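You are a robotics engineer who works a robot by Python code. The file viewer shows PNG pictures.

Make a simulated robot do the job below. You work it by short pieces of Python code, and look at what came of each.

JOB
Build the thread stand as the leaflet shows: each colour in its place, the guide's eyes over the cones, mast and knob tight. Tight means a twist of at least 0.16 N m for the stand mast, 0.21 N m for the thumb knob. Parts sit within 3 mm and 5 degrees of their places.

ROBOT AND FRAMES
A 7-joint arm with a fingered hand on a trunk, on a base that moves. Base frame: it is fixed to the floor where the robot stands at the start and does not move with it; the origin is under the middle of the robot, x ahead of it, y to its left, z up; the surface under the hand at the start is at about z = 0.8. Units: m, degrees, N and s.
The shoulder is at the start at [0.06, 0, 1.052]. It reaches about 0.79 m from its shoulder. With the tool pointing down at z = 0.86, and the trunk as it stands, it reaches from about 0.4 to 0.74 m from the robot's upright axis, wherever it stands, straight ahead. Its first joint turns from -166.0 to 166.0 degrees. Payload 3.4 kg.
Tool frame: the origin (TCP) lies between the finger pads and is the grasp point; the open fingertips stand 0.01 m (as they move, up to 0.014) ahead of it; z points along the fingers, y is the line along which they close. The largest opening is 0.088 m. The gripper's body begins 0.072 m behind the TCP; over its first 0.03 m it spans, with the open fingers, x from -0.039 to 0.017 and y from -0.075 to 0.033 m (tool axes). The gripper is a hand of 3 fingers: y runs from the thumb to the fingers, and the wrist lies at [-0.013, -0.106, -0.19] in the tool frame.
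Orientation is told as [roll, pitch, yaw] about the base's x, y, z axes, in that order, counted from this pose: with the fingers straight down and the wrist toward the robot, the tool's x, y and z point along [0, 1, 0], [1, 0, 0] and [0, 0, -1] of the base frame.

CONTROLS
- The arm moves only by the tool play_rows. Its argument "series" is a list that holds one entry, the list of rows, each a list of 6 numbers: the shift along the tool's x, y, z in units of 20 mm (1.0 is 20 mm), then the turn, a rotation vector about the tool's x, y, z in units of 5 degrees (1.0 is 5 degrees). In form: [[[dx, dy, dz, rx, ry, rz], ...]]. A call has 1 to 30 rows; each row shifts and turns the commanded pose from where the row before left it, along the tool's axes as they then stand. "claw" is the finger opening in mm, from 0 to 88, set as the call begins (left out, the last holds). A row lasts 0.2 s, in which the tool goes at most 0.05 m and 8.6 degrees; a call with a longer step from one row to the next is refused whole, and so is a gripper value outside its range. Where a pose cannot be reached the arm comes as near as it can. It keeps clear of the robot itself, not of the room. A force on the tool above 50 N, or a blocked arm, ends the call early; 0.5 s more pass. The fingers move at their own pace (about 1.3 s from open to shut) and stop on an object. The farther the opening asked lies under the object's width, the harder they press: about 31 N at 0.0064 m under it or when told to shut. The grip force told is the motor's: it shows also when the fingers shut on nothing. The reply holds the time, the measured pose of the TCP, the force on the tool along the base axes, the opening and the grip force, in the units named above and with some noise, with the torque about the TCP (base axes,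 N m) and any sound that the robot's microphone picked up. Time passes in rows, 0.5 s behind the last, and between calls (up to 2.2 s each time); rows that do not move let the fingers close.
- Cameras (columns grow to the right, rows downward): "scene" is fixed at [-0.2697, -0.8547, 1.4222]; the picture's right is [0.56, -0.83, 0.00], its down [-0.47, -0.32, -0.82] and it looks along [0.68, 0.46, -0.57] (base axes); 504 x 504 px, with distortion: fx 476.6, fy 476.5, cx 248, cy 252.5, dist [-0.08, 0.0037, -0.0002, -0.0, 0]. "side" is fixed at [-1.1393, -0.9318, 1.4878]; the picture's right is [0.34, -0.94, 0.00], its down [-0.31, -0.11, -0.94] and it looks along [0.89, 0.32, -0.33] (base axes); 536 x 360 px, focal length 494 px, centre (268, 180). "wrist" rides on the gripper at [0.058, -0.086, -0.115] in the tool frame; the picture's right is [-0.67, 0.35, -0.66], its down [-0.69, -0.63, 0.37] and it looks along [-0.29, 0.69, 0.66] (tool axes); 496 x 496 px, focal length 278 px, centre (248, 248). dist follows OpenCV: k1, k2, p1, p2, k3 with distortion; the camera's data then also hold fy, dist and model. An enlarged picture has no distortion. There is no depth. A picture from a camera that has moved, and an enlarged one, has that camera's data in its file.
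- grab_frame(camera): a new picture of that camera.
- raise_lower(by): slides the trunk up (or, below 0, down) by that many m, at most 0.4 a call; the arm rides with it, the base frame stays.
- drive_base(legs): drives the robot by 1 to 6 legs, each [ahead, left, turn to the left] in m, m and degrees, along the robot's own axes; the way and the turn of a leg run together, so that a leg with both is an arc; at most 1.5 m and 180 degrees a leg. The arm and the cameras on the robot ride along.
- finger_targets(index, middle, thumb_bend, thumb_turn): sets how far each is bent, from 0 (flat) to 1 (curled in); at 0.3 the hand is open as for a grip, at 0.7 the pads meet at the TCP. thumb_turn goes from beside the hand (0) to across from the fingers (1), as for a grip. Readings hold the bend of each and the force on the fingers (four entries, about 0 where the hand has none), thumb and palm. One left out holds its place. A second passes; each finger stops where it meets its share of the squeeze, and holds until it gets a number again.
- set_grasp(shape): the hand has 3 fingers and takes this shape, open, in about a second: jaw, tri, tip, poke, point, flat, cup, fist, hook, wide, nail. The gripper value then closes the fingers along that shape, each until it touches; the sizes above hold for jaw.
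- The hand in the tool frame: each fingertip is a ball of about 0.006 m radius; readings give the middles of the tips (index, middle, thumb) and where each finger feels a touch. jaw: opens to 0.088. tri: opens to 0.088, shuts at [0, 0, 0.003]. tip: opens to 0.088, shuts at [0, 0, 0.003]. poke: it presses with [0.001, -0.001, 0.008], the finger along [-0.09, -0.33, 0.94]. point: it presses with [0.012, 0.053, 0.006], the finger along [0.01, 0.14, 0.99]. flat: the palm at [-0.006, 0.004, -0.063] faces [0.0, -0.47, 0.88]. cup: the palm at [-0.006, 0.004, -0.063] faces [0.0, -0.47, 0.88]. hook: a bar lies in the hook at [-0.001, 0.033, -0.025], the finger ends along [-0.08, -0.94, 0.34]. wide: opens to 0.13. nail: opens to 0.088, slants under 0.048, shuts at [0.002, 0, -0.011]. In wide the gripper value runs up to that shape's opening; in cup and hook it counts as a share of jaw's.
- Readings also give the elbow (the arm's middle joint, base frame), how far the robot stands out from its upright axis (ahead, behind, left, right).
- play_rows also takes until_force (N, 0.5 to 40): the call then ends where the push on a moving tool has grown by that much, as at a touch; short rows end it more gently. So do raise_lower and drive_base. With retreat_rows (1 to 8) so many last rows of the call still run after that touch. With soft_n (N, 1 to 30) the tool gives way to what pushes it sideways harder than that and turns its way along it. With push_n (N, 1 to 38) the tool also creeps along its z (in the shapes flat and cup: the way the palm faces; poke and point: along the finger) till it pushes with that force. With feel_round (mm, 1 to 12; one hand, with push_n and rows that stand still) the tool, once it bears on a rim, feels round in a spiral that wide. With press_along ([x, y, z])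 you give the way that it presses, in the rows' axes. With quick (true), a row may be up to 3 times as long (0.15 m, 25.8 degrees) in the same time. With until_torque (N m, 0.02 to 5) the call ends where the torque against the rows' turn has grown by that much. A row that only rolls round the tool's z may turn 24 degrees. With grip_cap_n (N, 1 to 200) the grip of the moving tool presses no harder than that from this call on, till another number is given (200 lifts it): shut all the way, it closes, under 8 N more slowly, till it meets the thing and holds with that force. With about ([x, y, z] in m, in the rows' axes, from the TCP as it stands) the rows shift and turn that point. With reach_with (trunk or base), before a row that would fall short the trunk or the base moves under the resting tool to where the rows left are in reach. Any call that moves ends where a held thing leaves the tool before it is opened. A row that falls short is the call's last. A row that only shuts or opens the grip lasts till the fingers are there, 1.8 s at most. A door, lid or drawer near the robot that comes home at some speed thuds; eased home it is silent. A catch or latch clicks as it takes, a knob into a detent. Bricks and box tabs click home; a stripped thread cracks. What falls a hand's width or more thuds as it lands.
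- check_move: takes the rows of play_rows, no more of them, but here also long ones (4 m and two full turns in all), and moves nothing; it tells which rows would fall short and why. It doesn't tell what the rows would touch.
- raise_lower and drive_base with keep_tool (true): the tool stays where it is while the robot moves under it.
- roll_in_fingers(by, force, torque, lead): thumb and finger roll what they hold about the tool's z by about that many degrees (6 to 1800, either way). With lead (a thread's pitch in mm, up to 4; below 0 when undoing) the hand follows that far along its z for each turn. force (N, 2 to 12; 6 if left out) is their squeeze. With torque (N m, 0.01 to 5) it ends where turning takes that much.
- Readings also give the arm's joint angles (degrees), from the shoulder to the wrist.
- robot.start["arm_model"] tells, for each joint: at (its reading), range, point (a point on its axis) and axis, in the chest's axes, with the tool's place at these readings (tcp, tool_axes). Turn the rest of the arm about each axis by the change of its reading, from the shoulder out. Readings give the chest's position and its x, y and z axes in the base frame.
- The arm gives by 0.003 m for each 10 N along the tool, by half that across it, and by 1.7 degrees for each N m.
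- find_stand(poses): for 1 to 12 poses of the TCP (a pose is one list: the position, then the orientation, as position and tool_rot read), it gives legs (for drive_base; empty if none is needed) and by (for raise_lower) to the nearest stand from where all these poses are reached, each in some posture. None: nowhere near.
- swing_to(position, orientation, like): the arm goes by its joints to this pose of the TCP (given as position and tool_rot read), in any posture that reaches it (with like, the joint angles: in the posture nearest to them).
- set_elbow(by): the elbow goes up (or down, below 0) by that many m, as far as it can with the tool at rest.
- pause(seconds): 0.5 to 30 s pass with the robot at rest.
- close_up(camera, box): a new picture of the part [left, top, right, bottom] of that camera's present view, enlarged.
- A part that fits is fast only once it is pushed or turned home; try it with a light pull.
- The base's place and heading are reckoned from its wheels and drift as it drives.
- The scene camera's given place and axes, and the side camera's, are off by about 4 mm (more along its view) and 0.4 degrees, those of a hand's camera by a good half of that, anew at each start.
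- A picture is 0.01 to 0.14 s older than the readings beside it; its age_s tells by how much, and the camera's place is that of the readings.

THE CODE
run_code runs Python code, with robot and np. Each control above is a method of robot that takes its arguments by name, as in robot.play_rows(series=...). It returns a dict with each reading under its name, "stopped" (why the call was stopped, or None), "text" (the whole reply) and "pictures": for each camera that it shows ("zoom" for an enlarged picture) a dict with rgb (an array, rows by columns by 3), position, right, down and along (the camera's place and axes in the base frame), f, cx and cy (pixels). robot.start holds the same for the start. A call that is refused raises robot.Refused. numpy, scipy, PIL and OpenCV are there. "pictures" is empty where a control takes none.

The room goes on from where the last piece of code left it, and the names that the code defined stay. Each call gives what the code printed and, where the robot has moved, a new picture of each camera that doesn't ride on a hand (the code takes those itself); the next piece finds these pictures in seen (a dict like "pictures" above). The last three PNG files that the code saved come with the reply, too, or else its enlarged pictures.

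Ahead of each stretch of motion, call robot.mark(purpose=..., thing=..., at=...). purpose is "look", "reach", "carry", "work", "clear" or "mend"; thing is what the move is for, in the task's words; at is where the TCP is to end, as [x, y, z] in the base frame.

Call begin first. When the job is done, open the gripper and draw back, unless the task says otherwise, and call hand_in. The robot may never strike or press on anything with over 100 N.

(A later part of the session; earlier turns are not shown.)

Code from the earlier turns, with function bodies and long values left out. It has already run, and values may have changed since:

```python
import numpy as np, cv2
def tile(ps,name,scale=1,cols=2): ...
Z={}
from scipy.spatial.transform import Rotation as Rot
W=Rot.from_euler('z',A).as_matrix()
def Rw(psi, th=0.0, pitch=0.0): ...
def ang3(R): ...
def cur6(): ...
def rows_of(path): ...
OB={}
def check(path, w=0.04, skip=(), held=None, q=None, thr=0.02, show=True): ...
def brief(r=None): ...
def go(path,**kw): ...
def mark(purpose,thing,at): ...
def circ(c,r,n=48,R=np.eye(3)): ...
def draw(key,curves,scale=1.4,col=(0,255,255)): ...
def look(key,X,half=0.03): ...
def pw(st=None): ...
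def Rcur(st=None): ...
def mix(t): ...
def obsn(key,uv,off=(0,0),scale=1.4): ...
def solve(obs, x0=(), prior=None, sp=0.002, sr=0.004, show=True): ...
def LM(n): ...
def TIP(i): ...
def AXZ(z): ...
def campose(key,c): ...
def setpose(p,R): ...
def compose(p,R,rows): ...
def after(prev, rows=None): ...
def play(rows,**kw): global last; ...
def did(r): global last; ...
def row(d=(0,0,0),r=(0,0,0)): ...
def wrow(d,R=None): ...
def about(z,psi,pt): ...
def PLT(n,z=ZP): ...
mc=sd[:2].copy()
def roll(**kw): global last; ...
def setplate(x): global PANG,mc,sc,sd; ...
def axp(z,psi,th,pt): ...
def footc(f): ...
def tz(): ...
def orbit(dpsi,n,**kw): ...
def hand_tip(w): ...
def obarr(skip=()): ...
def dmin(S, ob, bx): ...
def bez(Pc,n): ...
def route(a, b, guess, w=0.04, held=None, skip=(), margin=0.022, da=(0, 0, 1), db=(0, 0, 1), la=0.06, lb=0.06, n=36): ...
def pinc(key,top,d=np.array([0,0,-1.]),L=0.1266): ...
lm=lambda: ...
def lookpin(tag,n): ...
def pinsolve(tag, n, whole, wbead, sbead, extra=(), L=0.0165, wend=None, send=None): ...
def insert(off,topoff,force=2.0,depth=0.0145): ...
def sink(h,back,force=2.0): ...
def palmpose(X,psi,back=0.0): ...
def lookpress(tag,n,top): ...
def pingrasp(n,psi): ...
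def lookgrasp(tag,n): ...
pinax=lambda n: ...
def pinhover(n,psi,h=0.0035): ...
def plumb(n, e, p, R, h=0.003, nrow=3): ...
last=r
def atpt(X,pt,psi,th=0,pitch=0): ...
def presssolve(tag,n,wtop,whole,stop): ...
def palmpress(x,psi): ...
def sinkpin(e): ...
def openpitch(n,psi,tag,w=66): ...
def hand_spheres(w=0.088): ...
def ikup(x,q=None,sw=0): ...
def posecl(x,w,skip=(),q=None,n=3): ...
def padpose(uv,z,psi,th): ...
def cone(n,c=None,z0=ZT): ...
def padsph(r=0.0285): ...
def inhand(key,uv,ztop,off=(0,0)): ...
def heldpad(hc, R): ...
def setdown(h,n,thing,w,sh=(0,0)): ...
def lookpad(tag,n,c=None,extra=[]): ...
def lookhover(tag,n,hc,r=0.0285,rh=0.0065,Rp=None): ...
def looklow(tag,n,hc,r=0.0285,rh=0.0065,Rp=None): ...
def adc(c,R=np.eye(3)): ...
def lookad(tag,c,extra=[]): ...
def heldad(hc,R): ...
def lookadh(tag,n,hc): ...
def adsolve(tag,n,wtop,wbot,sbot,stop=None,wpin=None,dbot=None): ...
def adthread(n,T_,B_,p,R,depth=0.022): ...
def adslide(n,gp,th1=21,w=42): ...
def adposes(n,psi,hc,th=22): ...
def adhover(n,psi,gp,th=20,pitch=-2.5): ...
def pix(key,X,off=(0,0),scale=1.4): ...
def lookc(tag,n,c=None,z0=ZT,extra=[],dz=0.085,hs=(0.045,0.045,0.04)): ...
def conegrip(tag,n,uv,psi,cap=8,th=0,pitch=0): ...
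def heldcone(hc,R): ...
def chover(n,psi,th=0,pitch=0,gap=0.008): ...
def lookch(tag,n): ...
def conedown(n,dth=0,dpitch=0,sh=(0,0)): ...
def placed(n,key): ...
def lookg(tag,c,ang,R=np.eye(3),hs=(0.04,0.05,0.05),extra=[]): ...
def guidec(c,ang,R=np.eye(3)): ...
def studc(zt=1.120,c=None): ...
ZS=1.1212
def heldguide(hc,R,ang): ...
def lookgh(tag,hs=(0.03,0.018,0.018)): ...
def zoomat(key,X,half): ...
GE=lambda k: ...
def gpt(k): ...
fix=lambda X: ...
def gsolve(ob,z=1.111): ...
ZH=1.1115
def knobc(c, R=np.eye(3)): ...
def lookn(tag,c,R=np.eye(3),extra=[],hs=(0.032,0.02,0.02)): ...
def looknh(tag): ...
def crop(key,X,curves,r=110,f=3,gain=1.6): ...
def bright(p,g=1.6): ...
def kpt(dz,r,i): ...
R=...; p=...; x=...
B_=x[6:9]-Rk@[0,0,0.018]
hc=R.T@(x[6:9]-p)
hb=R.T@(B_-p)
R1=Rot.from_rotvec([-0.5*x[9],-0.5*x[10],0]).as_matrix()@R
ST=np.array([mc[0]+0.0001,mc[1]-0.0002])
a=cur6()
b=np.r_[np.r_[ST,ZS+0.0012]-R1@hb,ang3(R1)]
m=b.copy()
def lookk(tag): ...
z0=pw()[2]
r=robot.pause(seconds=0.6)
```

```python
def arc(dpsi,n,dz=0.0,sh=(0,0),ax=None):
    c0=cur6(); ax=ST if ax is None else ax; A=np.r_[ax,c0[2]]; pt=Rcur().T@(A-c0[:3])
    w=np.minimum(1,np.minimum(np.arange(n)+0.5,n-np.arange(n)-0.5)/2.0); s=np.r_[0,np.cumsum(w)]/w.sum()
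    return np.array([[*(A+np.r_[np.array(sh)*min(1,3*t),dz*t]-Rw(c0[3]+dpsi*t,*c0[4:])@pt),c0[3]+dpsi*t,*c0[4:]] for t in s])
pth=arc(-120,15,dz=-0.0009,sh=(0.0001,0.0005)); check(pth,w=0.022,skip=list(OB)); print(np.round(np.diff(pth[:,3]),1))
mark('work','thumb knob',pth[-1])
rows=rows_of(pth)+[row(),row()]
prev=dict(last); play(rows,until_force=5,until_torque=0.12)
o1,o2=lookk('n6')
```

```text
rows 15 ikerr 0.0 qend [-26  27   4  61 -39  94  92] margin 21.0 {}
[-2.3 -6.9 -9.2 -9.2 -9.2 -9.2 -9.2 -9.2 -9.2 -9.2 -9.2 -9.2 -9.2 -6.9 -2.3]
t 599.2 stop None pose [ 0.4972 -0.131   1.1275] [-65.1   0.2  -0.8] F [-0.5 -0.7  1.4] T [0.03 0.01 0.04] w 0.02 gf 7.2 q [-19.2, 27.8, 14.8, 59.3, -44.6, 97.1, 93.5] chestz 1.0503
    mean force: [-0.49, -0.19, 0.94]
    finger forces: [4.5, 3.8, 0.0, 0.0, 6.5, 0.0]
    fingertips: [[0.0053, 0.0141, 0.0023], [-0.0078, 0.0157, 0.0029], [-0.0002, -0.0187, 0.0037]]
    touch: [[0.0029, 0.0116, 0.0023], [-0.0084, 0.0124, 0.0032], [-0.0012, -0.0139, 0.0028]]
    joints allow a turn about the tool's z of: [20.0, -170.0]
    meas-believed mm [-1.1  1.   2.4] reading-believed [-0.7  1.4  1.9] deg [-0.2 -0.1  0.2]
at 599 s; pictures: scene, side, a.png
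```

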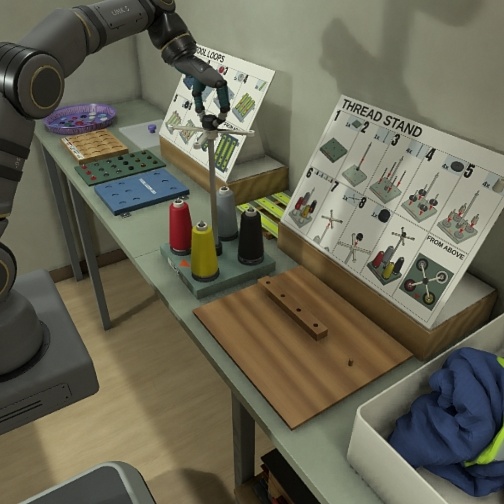

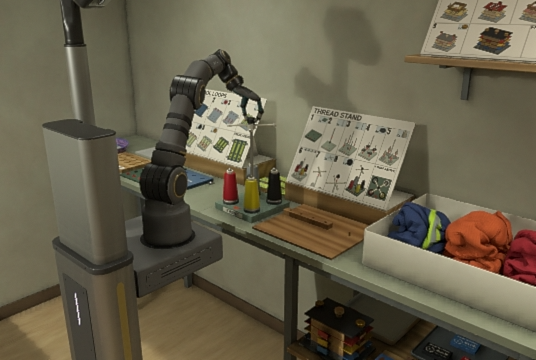

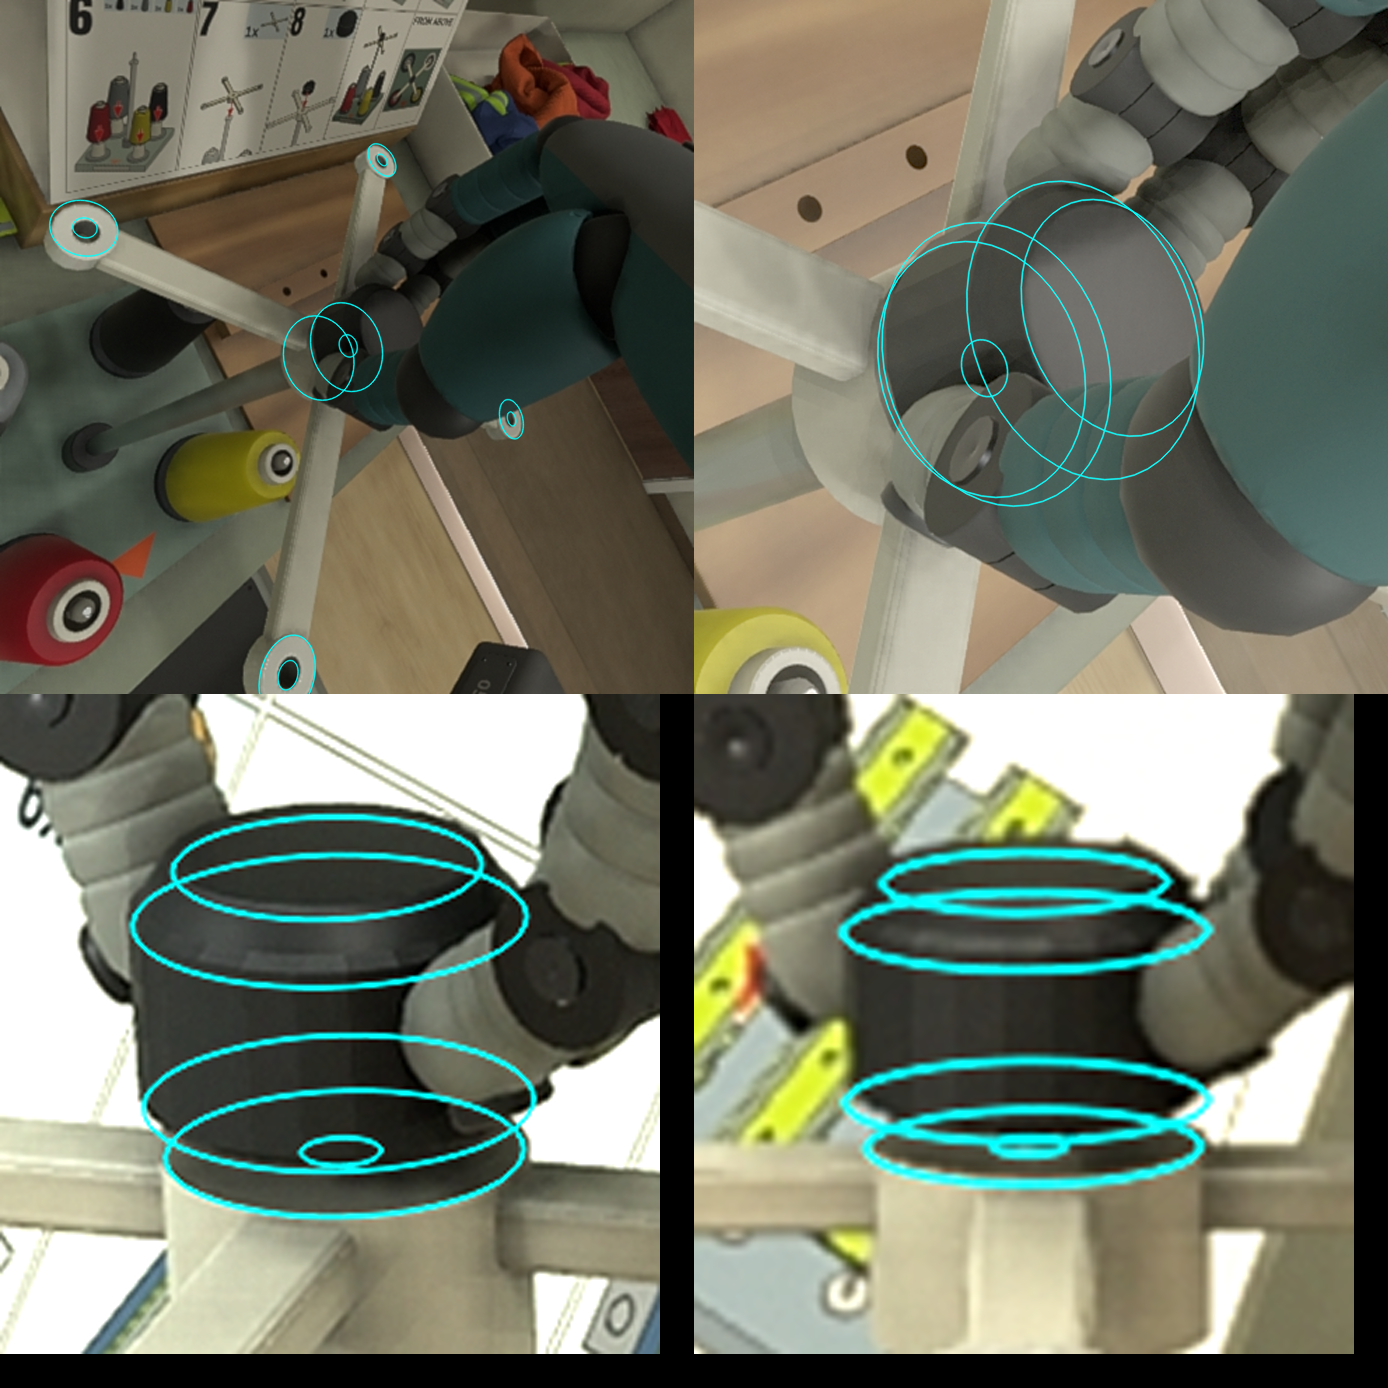

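```python
setpose(pw()+[0,0,0.0005],Rcur())
TURN=120
def ease(dpsi,step):
    return int(np.ceil(abs(dpsi)/step))+2
def back(psi,w=40,step=17,dz=0):
    d=psi-cur6()[3]; rows=[row()]+rows_of(arc(d,ease(d,step),dz=dz)); return play(rows,claw=w)
def turn(psi,step=12,cap=8.5,tq=0.10,dz=None):
    global TURN
    p0=cur6()[3]; d=psi-p0; play([row()],claw=0,grip_cap_n=cap)
    play(rows_of(arc(d,ease(d,step),dz=d/360*0.001 if dz is None else dz)),until_force=6,until_torque=tq); TURN+=p0-cur6()[3]; print('TURN',round(TURN),'tz',round(tz(),3))
mark('work','thumb knob',pw())
back(80); turn(-72)
o1,o2=lookk('n7')
```

```text
t 603.1 stop None pose [ 0.4895 -0.1317  1.128 ] [80.   0.2 -0.8] F [ 0.6  0.2 -0.1] T [ 0.02 -0.   -0.02] w 0.0377 gf 0.2 q [16.4, 26.1, 28.2, 64.1, 23.9, 80.9, -73.3] chestz 1.0505
    finger forces: [0.0, 0.1, 0.1, 0.0, 0.0, 0.0]
    fingertips: [[0.0045, 0.026, 0.0032], [-0.0093, 0.0258, 0.0039], [0.0007, -0.0265, 0.0037]]
    joints allow a turn about the tool's z of: [160.0, -30.0]
    meas-believed mm [-1.3  1.6  1.2] reading-believed [0.3 0.8 0.9] deg [-0.1  0.2  0.1]
t 604.6 stop None pose [ 0.4895 -0.1317  1.128 ] [80.   0.2 -0.8] F [-0.6  1.4  0.3] T [ 0.01 -0.01 -0.01] w 0.0216 gf 5.6 q [16.4, 26.2, 28.1, 64.0, 23.9, 80.9, -73.2] chestz 1.0504
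    mean force: [0.06, 0.64, 0.16]
    finger forces: [3.2, 3.1, 0.0, 0.1, 5.5, 0.0]
    fingertips: [[0.0048, 0.0144, 0.0031], [-0.0101, 0.017, 0.0041], [0.0017, -0.0189, 0.0026]]
    touch: [[0.0039, 0.0117, 0.0035], [-0.0074, 0.0123, 0.0031], [-0.001, -0.0136, 0.0013]]
    joints allow a turn about the tool's z of: [160.0, -30.0]
    meas-believed mm [-1.1  1.9  0.7] reading-believed [0.4 1.1 0.4] deg [-0.1  0.3  0.2]
t 608.3 stop None pose [ 0.4973 -0.1314  1.1276] [-72.    0.2  -0.8] F [-0.5 -0.6  0.7] T [0.01 0.04 0.04] w 0.0215 gf 5.7 q [-20.8, 32.1, 13.6, 53.0, -44.7, 103.0, 97.6] chestz 1.0505
    finger forces: [3.3, 3.0, 0.1, 0.1, 4.9, 0.0]
    fingertips: [[0.0048, 0.0144, 0.0031], [-0.0093, 0.0167, 0.0038], [0.001, -0.018, 0.0016]]
    touch: [[0.003, 0.0111, 0.0025], [-0.0083, 0.0129, 0.0033], [-0.0016, -0.0131, 0.0011]]
    joints allow a turn about the tool's z of: [10.0, -180.0]
    meas-believed mm [-0.6 -1.3  1.2] reading-believed [-1.  -0.1  0.7] deg [-0.3 -0.4  0.1]
TURN 272 tz 0.038
at 608 s; pictures: scene, side, a.png
```

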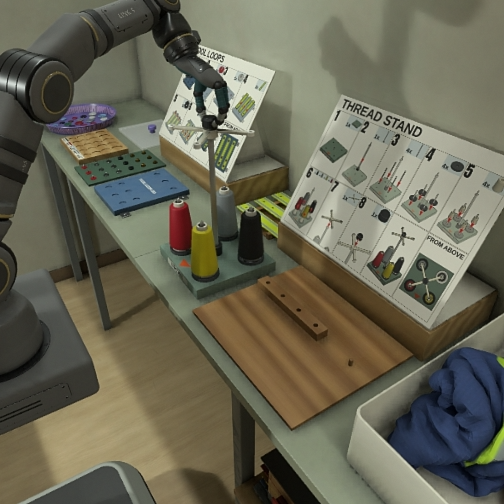

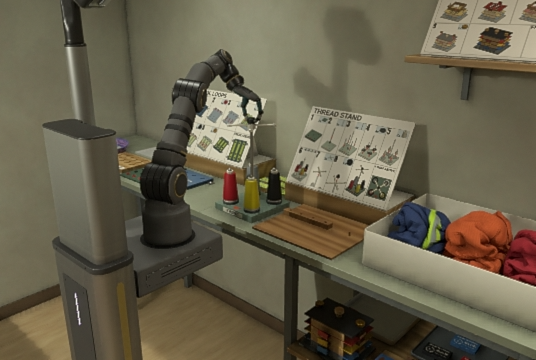

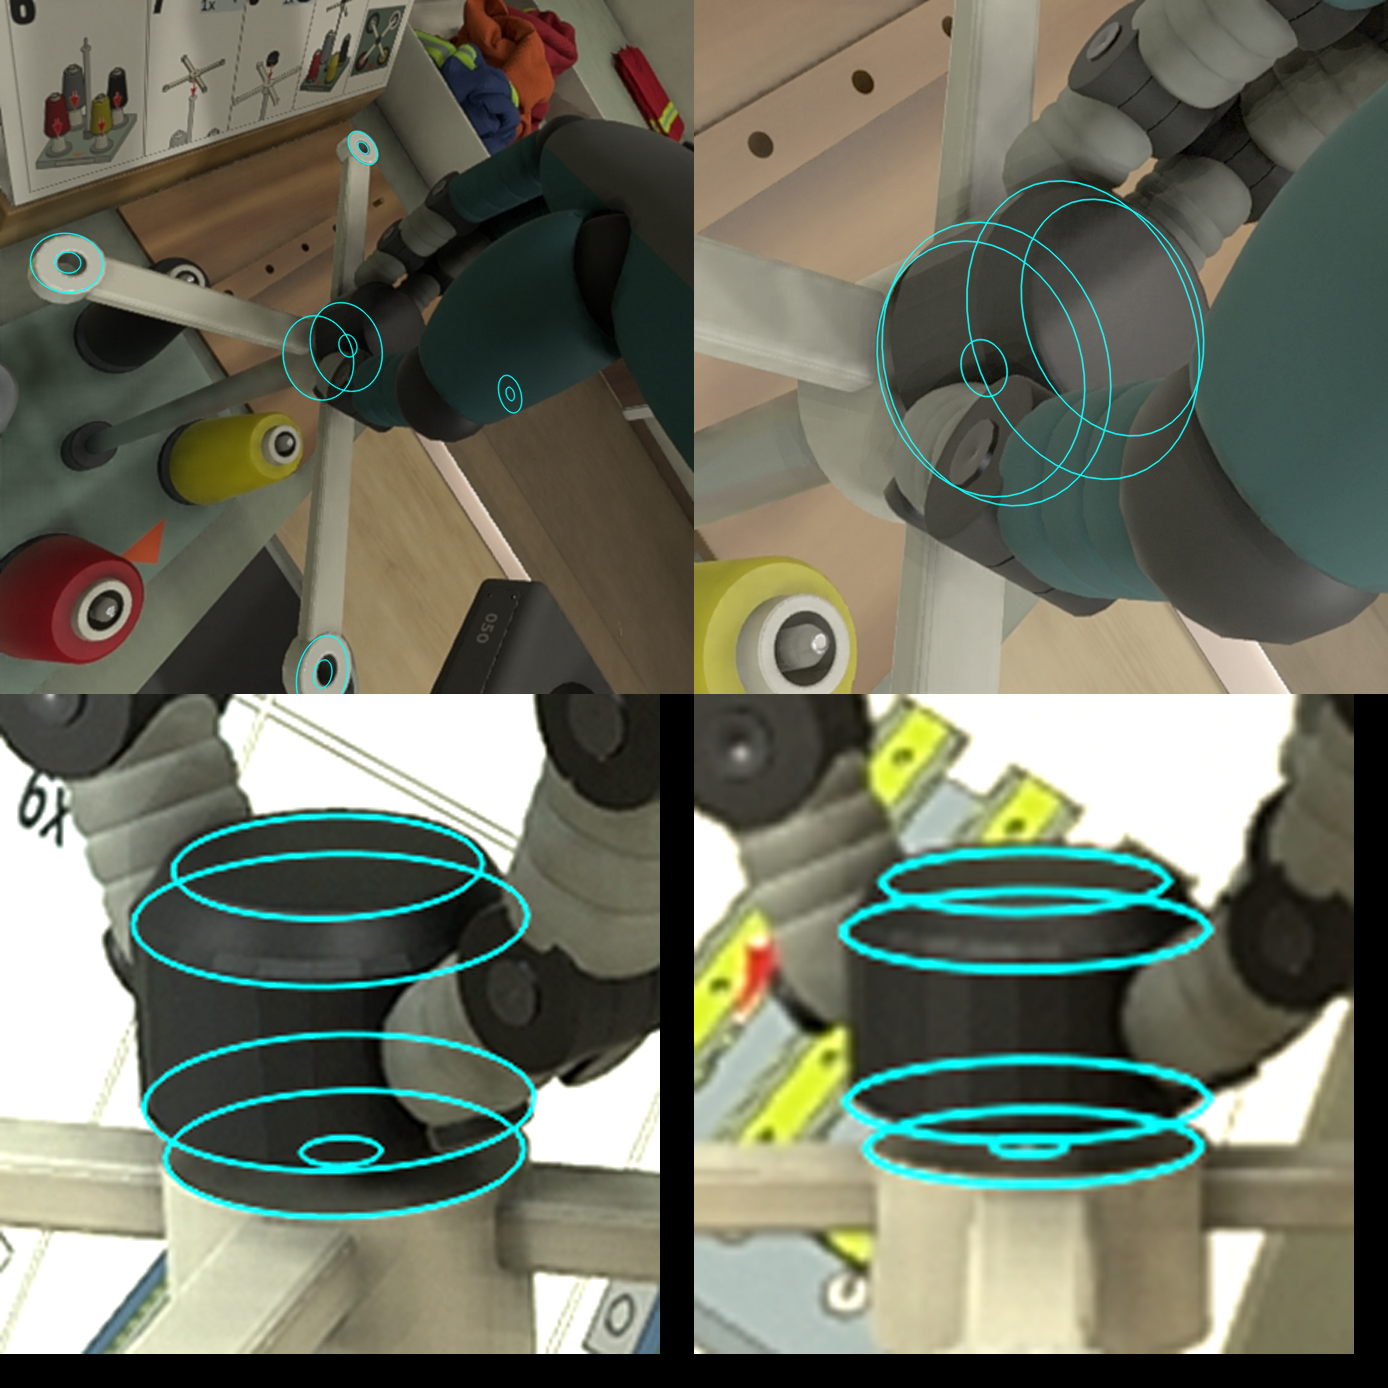

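```python
def ktop():
    X=np.r_[mc,ZS]; look('s_t',X,0.02); im=Z['s_t']['rgb'].astype(float).mean(2); u=pix('s_t',X,scale=1); col=im[:,int(u[0])-8:int(u[0])+2].mean(1)
    j=int(u[1])-15
    while col[j]<100: j-=1
    y=j+(col[j]-100)/(col[j]-col[j+1]); z=[pix('s_t',np.r_[ST+0.0118*np.array([0.72,0.69]),zz],scale=1)[1] for zz in(1.13,1.135)]
    return 1.13+0.005*(y+0.5-z[0])/(z[1]-z[0])
def turn(psi,step=12,cap=8.5,tq=0.10,dz=None):
    global TURN
    p0=cur6()[3]; d=psi-p0
    play([row()]+rows_of(arc(d,ease(d,step),dz=d/360*0.001 if dz is None else dz)),claw=0,grip_cap_n=cap,until_force=6,until_torque=tq); TURN+=p0-cur6()[3]; print('TURN',round(TURN),'tz',round(tz(),3))
_brief=brief
def brief(r=None):
    r=r or last; print('t',r['clock'],'stop',r['stopped'],'pose',np.round(cur6()[:3],4),np.round(cur6()[3:],1),'F',np.round(W.T@np.array(r['ft_force']),1),'Tz',r['ft_torque'][2],'ff',r['finger forces'],'q',np.round(r['joint angles']).astype(int),[l for l in r['text'].split('\n') if 'sound' in l or 'mean' in l or 'short' in l])
print('top',ktop())
for i in range(3):
    back(80); 
    if last['stopped']: break
    turn(-72); print('top',round(ktop(),5))
    if last['stopped']: break
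o1,o2=lookk('n8')
```

```text
top 1.1339250199092685
t 612.3 stop None pose [ 0.4895 -0.1317  1.1276] [80.   0.2 -0.8] F [ 0.3 -0.4  1.1] Tz 0.02 ff [0.0, 0.0, 0.1, 0.0, 0.1, 0.0] q [ 17  27  30  64  23  81 -73] []
    meas-believed mm [0.3 1.  0.4] reading-believed [0.2 1.3 0.6] deg [-0.2  0.2  0.2]
t 617.0 stop None pose [ 0.4973 -0.1314  1.1272] [-72.    0.2  -0.8] F [ 2.2 -1.   1. ] Tz 0.0 ff [4.7, 2.6, 0.0, 0.0, 5.8, 0.1] q [-20  32  15  53 -45 103  98] []
    meas-believed mm [-1.3  1.4  0.9] reading-believed [0.4 1.5 1.8] deg [-0.2 -0.1 -0. ]
TURN 424 tz -0.006
top 1.13346
t 621.1 stop None pose [ 0.4895 -0.1317  1.1272] [80.   0.2 -0.8] F [-0.  -0.2 -0.2] Tz -0.02 ff [0.0, 0.1, 0.0, 0.0, 0.0, 0.0] q [ 17  26  29  64  24  81 -73] []
    meas-believed mm [-0.5  1.7  1.7] reading-believed [-1.1  2.3  1.6] deg [0.1 0.  0.1]
t 625.8 stop None pose [ 0.4973 -0.1314  1.1267] [-72.    0.2  -0.8] F [ 3.  -1.1 -0.3] Tz 0.03 ff [4.8, 3.6, 0.0, 0.0, 5.6, 0.0] q [-20  32  15  54 -45 103  98] []
    meas-believed mm [-1.3  1.   2. ] reading-believed [-0.7  2.8  0.6] deg [-0.2 -0.2 -0. ]
TURN 576 tz 0.023
top 1.13306
t 629.8 stop None pose [ 0.4895 -0.1317  1.1267] [80.   0.2 -0.8] F [-0.3 -0.1 -0.1] Tz 0.0 ff [0.0, 0.0, 0.0, 0.0, 0.1, 0.1] q [ 17  26  30  64  23  81 -73] []
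    meas-believed mm [-1.2  1.2  3.4] reading-believed [-1.8  1.6  3.7] deg [0.1 0.2 0.2]
t 634.4 stop None pose [ 0.4973 -0.1314  1.1263] [-72.    0.2  -0.8] F [ 4.5 -0.5 -0.7] Tz 0.04 ff [5.2, 4.4, 0.0, 0.0, 7.2, 0.0] q [-20  32  15  54 -45 103  98] []
    meas-believed mm [-1.2  1.7  1.4] reading-believed [0.1 1.  1.7] deg [ 0.1 -0.   0. ]
TURN 728 tz 0.034
top 1.13266
at 634 s; pictures: scene, side, a.png
```

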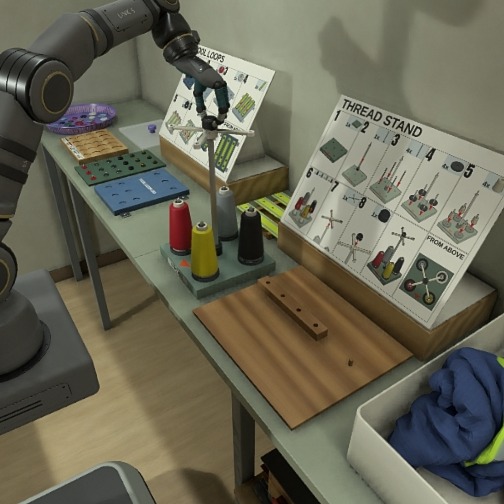

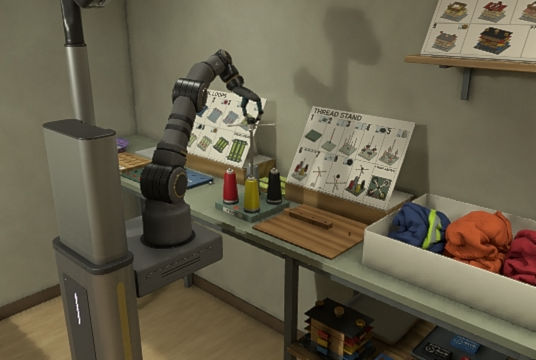

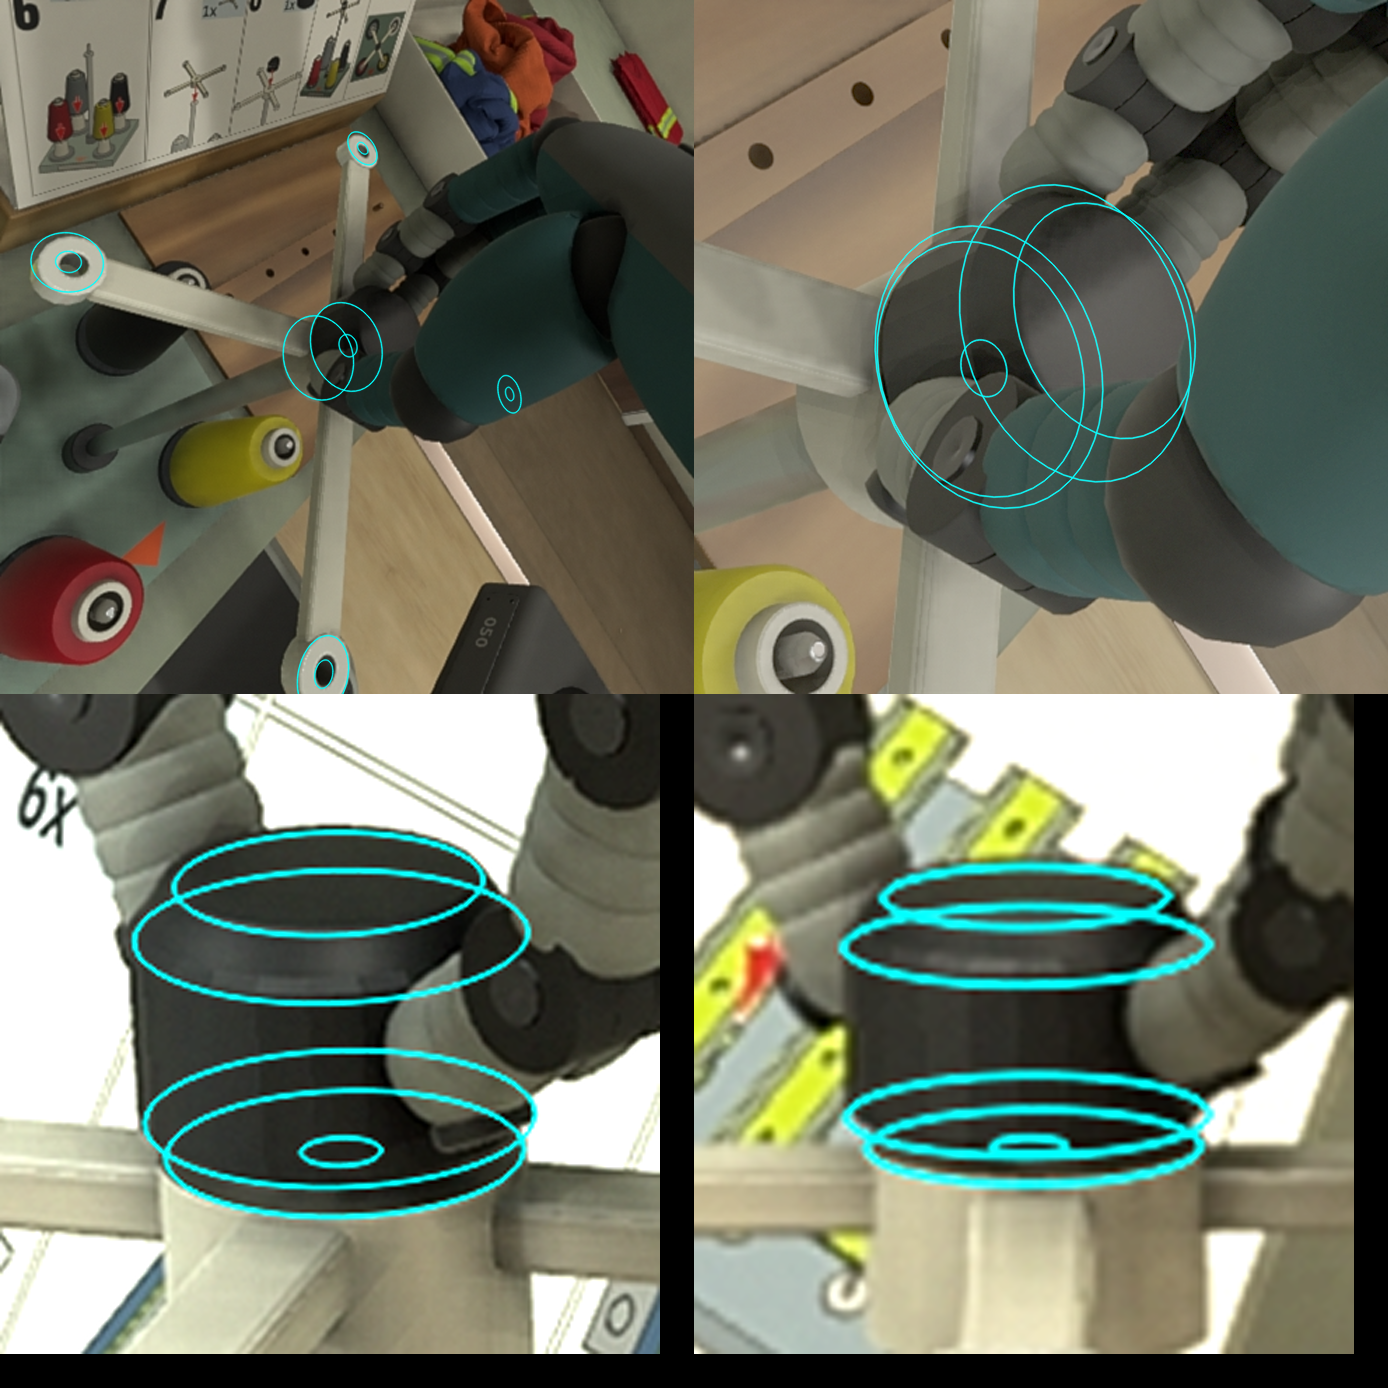

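```python
def recentre(g=0.00027,dz=0):
    F=W.T@np.array(last['ft_force']); d=np.r_[-g*F[:2],dz]; return d
def back(psi,w=40,step=17,dz=0,g=0.00027):
    F=W.T@np.array(last['ft_force']); sh=g*F[:2]*(np.hypot(*F[:2])>1); d=psi-cur6()[3]
    rows=[row()]+rows_of(arc(d,ease(d,step),dz=dz,sh=sh)); play(rows,claw=w); setpose(pw()-np.r_[sh,dz],Rcur())
for i in range(3):
    back(80,dz=-0.001 if i==0 else -0.0002)
    if last['stopped']: break
    turn(-72); print('top',round(ktop(),5))
    if last['stopped'] or np.hypot(*last['ft_force'][:2])>4: break
o1,o2=lookk('n9')
```

```text
t 638.5 stop None pose [ 0.4907 -0.1318  1.1253] [80.   0.2 -0.8] F [-0.  -0.8  0.7] Tz 0.01 ff [0.0, 0.0, 0.0, 0.0, 0.0, 0.1] q [ 18  27  32  64  22  81 -73] []
    meas-believed mm [-1.4  2.   1.7] reading-believed [-1.8  1.7  2.6] deg [0.2 0.2 0.2]
t 642.8 stop None pose [ 0.4973 -0.1314  1.1259] [-72.    0.2  -0.8] F [-2.1 -0.8  0. ] Tz 0.04 ff [4.8, 3.7, 0.0, 0.1, 6.9, 0.0] q [-19  32  16  54 -46 102  98] []
    meas-believed mm [-1.6  1.3  2.8] reading-believed [-1.5  0.9  1.9] deg [ 0.3 -0.1  0. ]
TURN 880 tz 0.039
top 1.13232
t 646.7 stop None pose [ 0.4889 -0.1319  1.1257] [80.   0.2 -0.8] F [-0.4  0.2 -0.1] Tz -0.02 ff [0.0, 0.1, 0.1, 0.0, 0.2, 0.0] q [ 18  27  32  64  22  81 -72] []
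    meas-believed mm [0.3 1.4 1.8] reading-believed [0.9 3.2 1.8] deg [0.  0.1 0.3]
t 651.7 stop None pose [ 0.4973 -0.1314  1.1255] [-72.    0.2  -0.8] F [ 1.9 -1.  -0.1] Tz 0.03 ff [5.7, 3.1, 0.0, 0.0, 6.1, 0.1] q [-20  32  16  53 -46 103  98] []
    meas-believed mm [-0.2  2.4  2.2] reading-believed [-0.6  2.   3.2] deg [ 0.  -0.4 -0.1]
TURN 1032 tz 0.024
top 1.13181
t 656.1 stop None pose [ 0.49   -0.1319  1.1253] [80.   0.2 -0.8] F [-0.7  0.1  0.4] Tz -0.01 ff [0.0, 0.0, 0.1, 0.1, 0.0, 0.1] q [ 19  27  33  64  22  81 -72] []
    meas-believed mm [-1.3  1.9  2.6] reading-believed [-1.8  1.   2.7] deg [0.4 0.  0.3]
t 660.6 stop None pose [ 0.4973 -0.1314  1.1251] [-72.    0.2  -0.8] F [ 3.  -0.4  1.4] Tz 0.04 ff [3.2, 3.0, 0.1, 0.0, 4.4, 0.0] q [-19  32  17  54 -47 103  98] []
    meas-believed mm [-0.5  1.4  1.6] reading-believed [-0.6  2.   2.7] deg [ 0.1 -0.3 -0.1]
TURN 1184 tz 0.036
top 1.13144
at 661 s; pictures: scene, side, a.png
```

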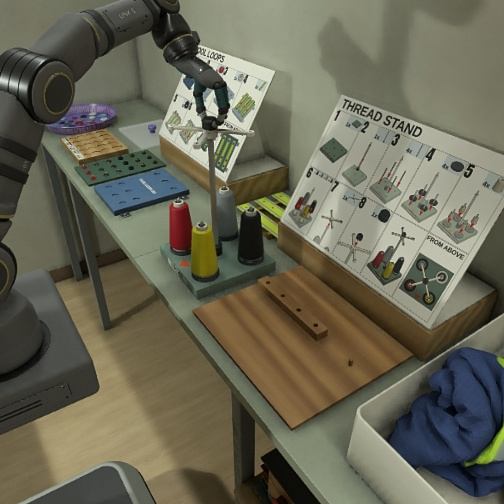

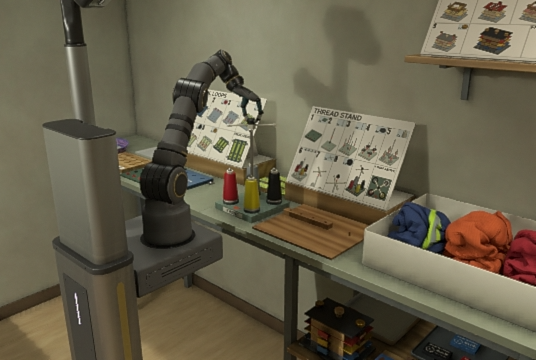

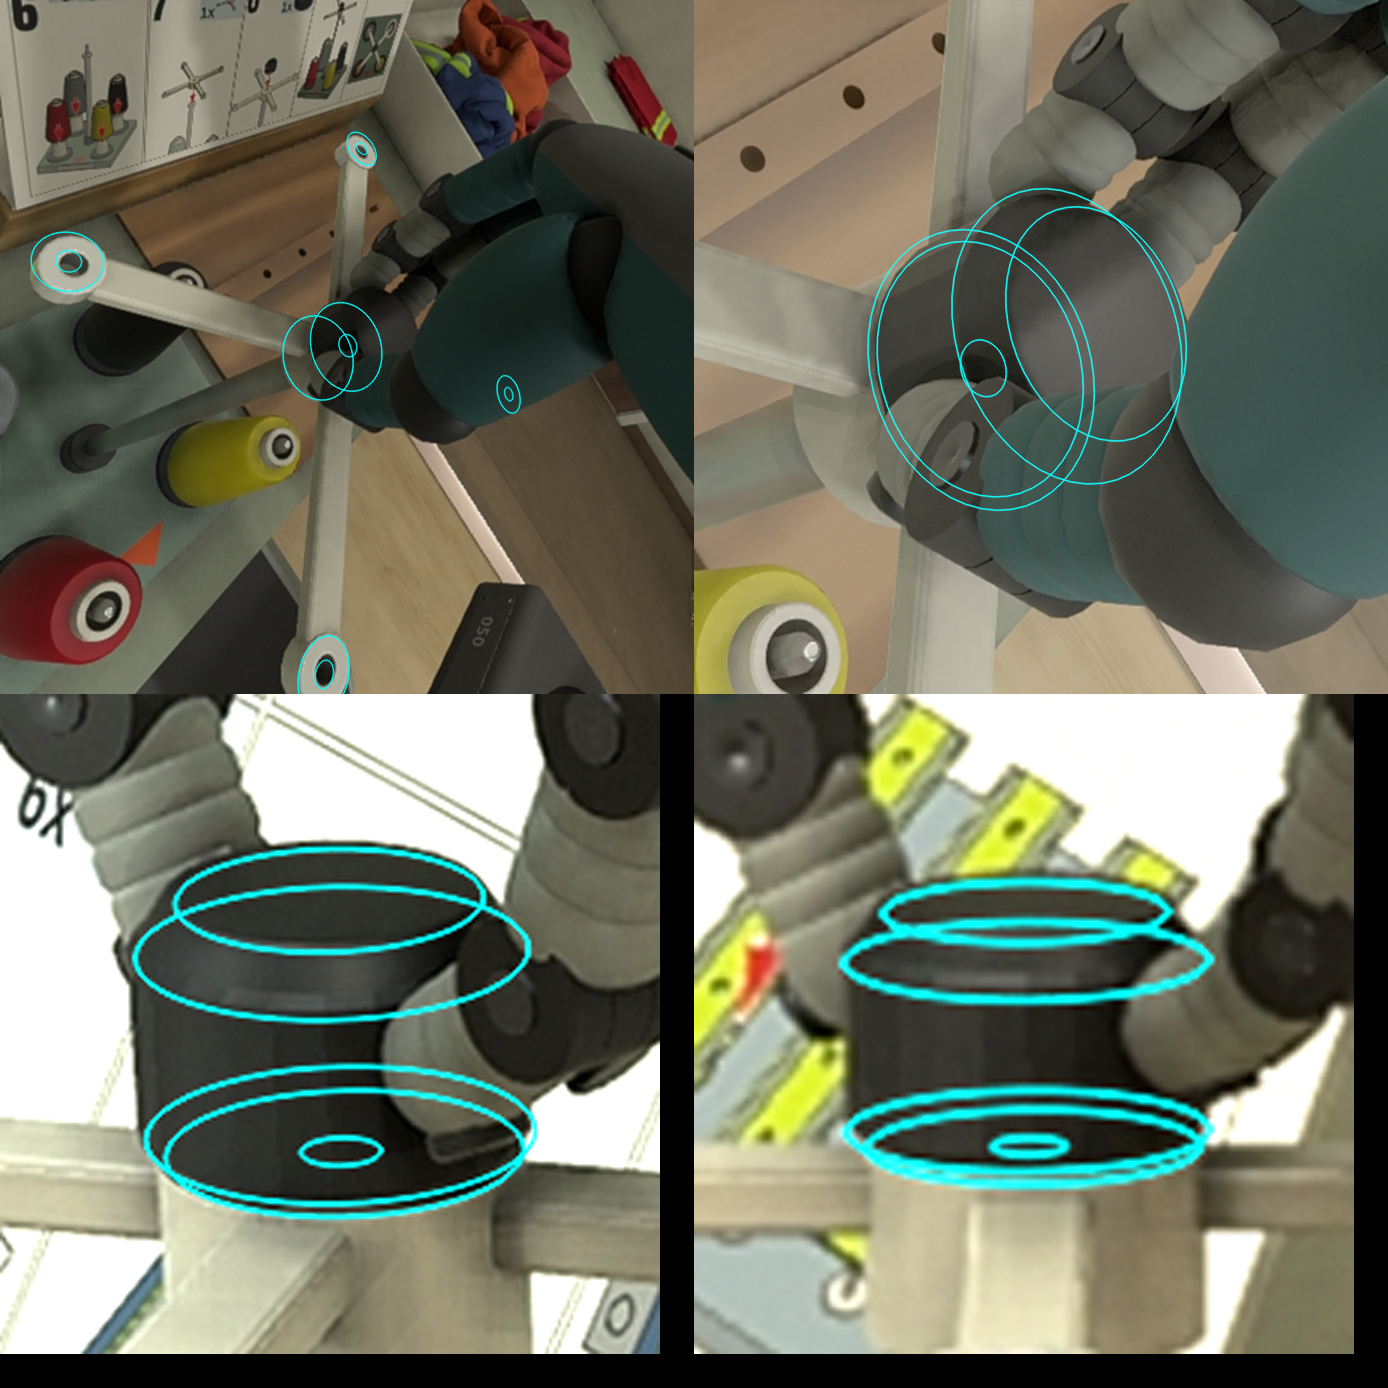

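```python
def back(psi,w=40,step=17,dz=0,g=0.00022,ff=(0.0003,-0.0001)):
    F=W.T@np.array(last['ft_force']); sh=g*F[:2]*(np.hypot(*F[:2])>1)+ff; d=psi-cur6()[3]
    rows=[row()]+rows_of(arc(d,ease(d,step),dz=dz,sh=sh)); play(rows,claw=w); setpose(pw()-np.r_[sh,dz],Rcur())
for i in range(2):
    back(80,dz=-0.0016 if i==0 else -0.0003)
    if last['stopped']: break
    turn(-72,tq=0.09); print('top',round(ktop(),5))
    if last['stopped'] or np.hypot(*last['ft_force'][:2])>4: break
o1,o2=lookk('n10')
```

```text
t 664.5 stop None pose [ 0.4904 -0.1318  1.1235] [80.   0.2 -0.8] F [1.  0.3 0.1] Tz 0.0 ff [0.0, 0.0, 0.0, 0.0, 0.1, 0.0] q [ 20  28  34  64  21  80 -72] []
    meas-believed mm [-0.4  2.3  2.4] reading-believed [-1.4  1.4  3.6] deg [0.3 0.1 0.1]
t 669.0 stop None pose [ 0.4973 -0.1314  1.1246] [-72.    0.2  -0.8] F [-1.4 -2.2 -0.4] Tz 0.06 ff [3.4, 4.6, 0.0, 0.0, 6.2, 0.0] q [-19  32  17  55 -47 102  99] []
    meas-believed mm [-1.5  0.8  1.3] reading-believed [0.3 0.5 2.7] deg [ 0.1 -0.  -0.1]
TURN 1336 tz 0.052
top 1.13114
t 672.7 stop None pose [ 0.4895 -0.1323  1.1243] [80.   0.2 -0.8] F [-0.4  0.  -0.6] Tz -0.01 ff [0.0, 0.0, 0.0, 0.0, 0.1, 0.0] q [ 20  27  34  64  21  80 -72] []
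    meas-believed mm [-0.1  1.6  3.1] reading-believed [-1.2  2.4  2.1] deg [0.1 0.1 0.1]
t 676.9 stop None pose [ 0.4973 -0.1314  1.1242] [-72.    0.2  -0.8] F [-0.5 -1.5 -0.1] Tz 0.02 ff [4.1, 5.0, 0.0, 0.1, 5.8, 0.0] q [-18  31  18  55 -47 102  99] []
    meas-believed mm [-0.8  1.4  2.4] reading-believed [-0.5  2.   3. ] deg [0.5 0.2 0. ]
TURN 1488 tz 0.014
top 1.13072
at 677 s; pictures: scene, side, a.png
```

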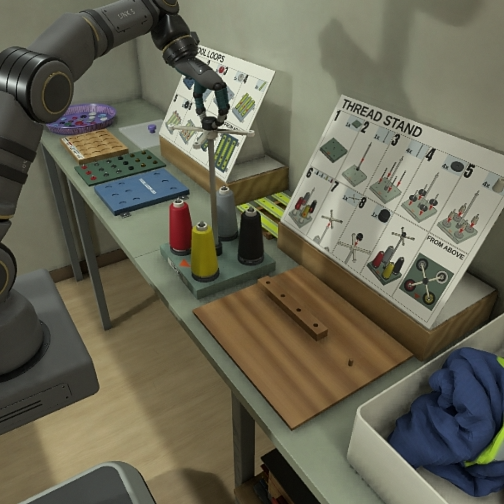

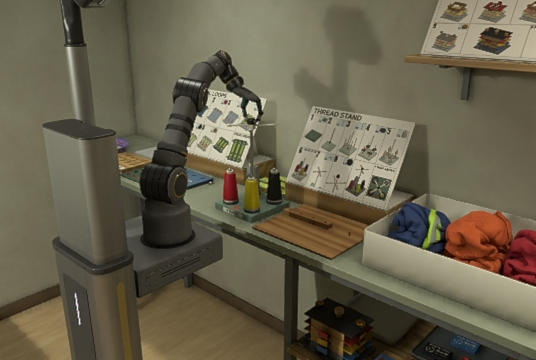

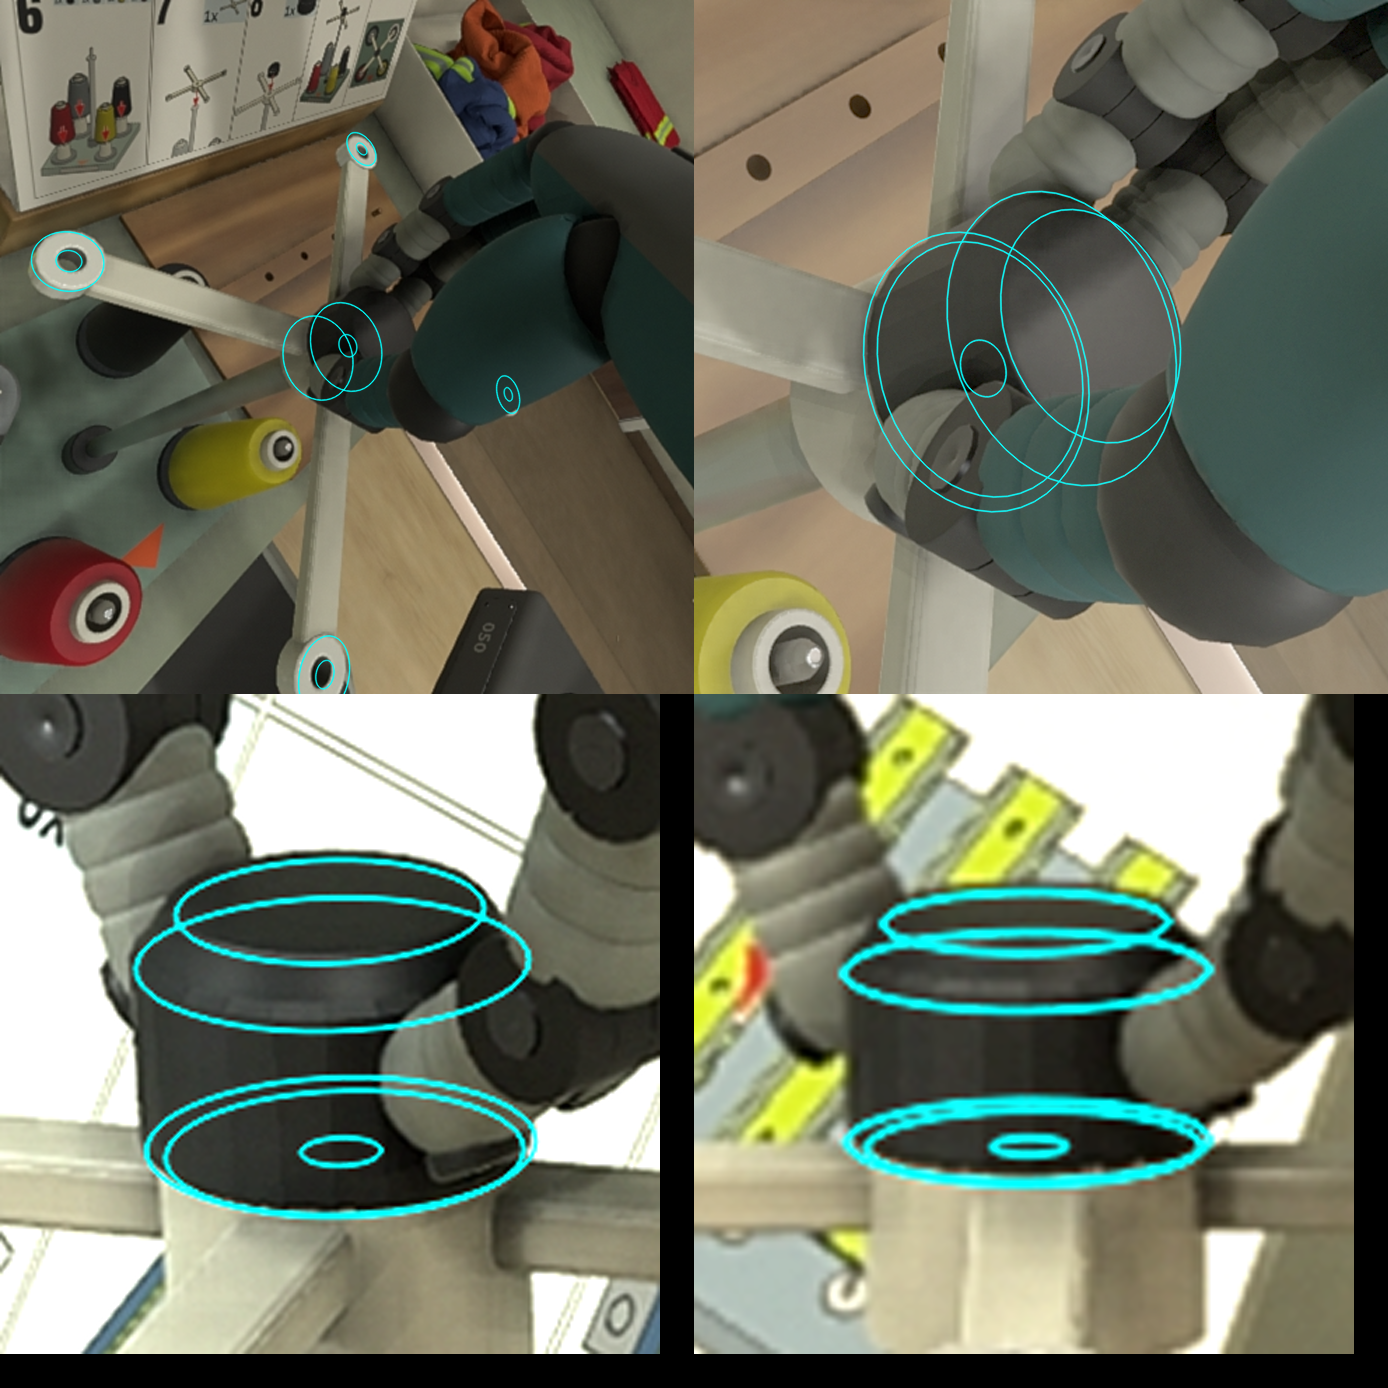

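```python
def gmeas(show=False,a0=43.1):
    ob=[]; ims=[]
    for k in range(4):
        X=gpt(k)(np.r_[mc,ZH+0.0002,0,0,np.radians(a0)],0,0)
        for cam in 'sd':
            key=f'{cam}_e{k}'; look(key,X,0.01); im=Z[key]['rgb'].astype(float).mean(2); u=pix(key,X,scale=1); r=(16,9) if cam=='s' else (9,4)
            x0,y0=int(round(u[0]))-r[0],int(round(u[1]))-r[1]; sub=im[y0:y0+2*r[1],x0:x0+2*r[0]]
            lo,hi=sub.min(),np.percentile(sub,75); m=np.clip((lo+0.6*(hi-lo))-sub,0,None)
            from scipy.ndimage import label
            lab,n=label(m>0); i=lab[np.unravel_index(np.argmin(sub+0.3*np.hypot(*np.meshgrid(np.arange(2*r[0])-r[0],2*(np.arange(2*r[1])-r[1])))),sub.shape)]; m=m*(lab==i)
            yy,xx=np.mgrid[:sub.shape[0],:sub.shape[1]]; c=np.array([(m*xx).sum(),(m*yy).sum()])/m.sum()+[x0+0.5,y0+0.5]; area=(m>0).sum()
            if cam=='s':
                ok=40<area<260 and hi>110
                if ok: ob.append((obsn(key,c,scale=1),gpt(k),2e-4))
                v=cv2.resize(np.ascontiguousarray(Z[key]['rgb'][int(u[1])-35:int(u[1])+35,int(u[0])-35:int(u[0])+35]).astype(np.uint8),None,fx=5,fy=5,interpolation=cv2.INTER_CUBIC)
                cv2.drawMarker(v,tuple(((c-[int(u[0])-35,int(u[1])-35])*5).astype(int)),(0,255,0) if ok else (255,0,0)); ims.append({'rgb':v})
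    x,p,R=solve(ob,np.r_[mc,ZH,0,0,np.radians(a0)],prior=lambda x,p,R:np.r_[x[3:5]/0.003,(x[:2]-mc)/0.0008],show=False)
    print('guide',len(ob),np.round((x[:3]-np.r_[mc,ZH])*1000,1),np.round(np.degrees(x[3:]),2))
    if show: tile(ims,'b.png',cols=4)
    return np.degrees(x[5])
gmeas(True)
```

```text
guide 3 [-0.1 -0.4  0.4] [-0.03  0.02 43.28]
at 677 s; pictures: b.png
```

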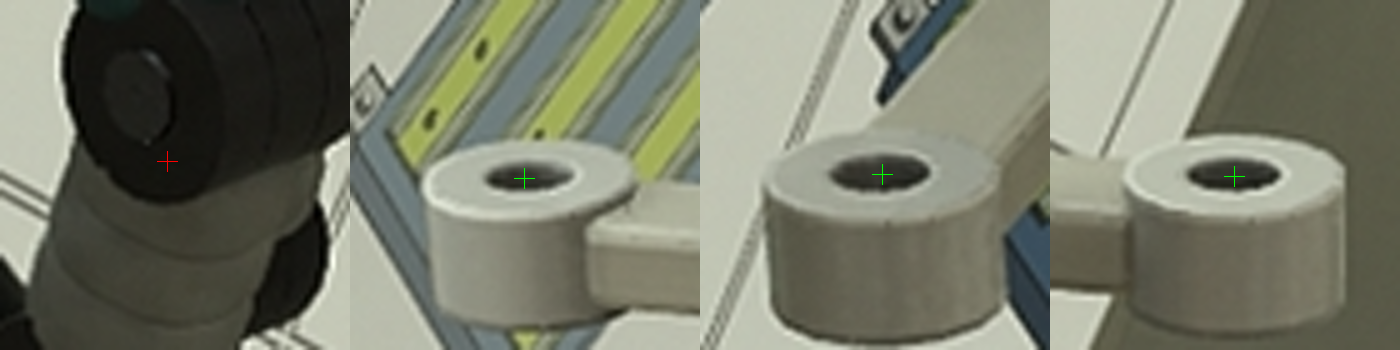

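```python
back(80,dz=-0.0002)
turn(-72,step=9,tq=0.08); print('top',round(ktop(),5)); gmeas()
o1,o2=lookk('n11')
```

```text
t 681.0 stop None pose [ 0.4897 -0.1321  1.124 ] [80.   0.2 -0.8] F [ 0.1  0.3 -0.6] Tz 0.03 ff [0.0, 0.0, 0.0, 0.1, 0.0, 0.0] q [ 21  28  35  64  20  80 -72] []
    meas-believed mm [0.  1.5 2.9] reading-believed [-1.   1.3  1.9] deg [0.1 0.1 0.2]
t 684.0 stop stopped in row 9: the torque grew by the amount asked; the commanded pose is now the measured one pose [ 0.4897 -0.1275  1.1234] [28.   0.  -0.7] F [-0.9  2.2  0.1] Tz 0.05 ff [5.7, 2.5, 0.0, 0.1, 6.1, 0.1] q [ 15   6  27  89  10  50 -21] []
    meas-believed mm [0.2 1.1 2.7] reading-believed [0.5 0.9 3.6] deg [0.1 0.1 0.2]
TURN 1540 tz 0.047
top 1.13075
guide 3 [ 0.2 -0.6  0.2] [ 0.06  0.06 41.95]
at 684 s; pictures: scene, side, a.png
```

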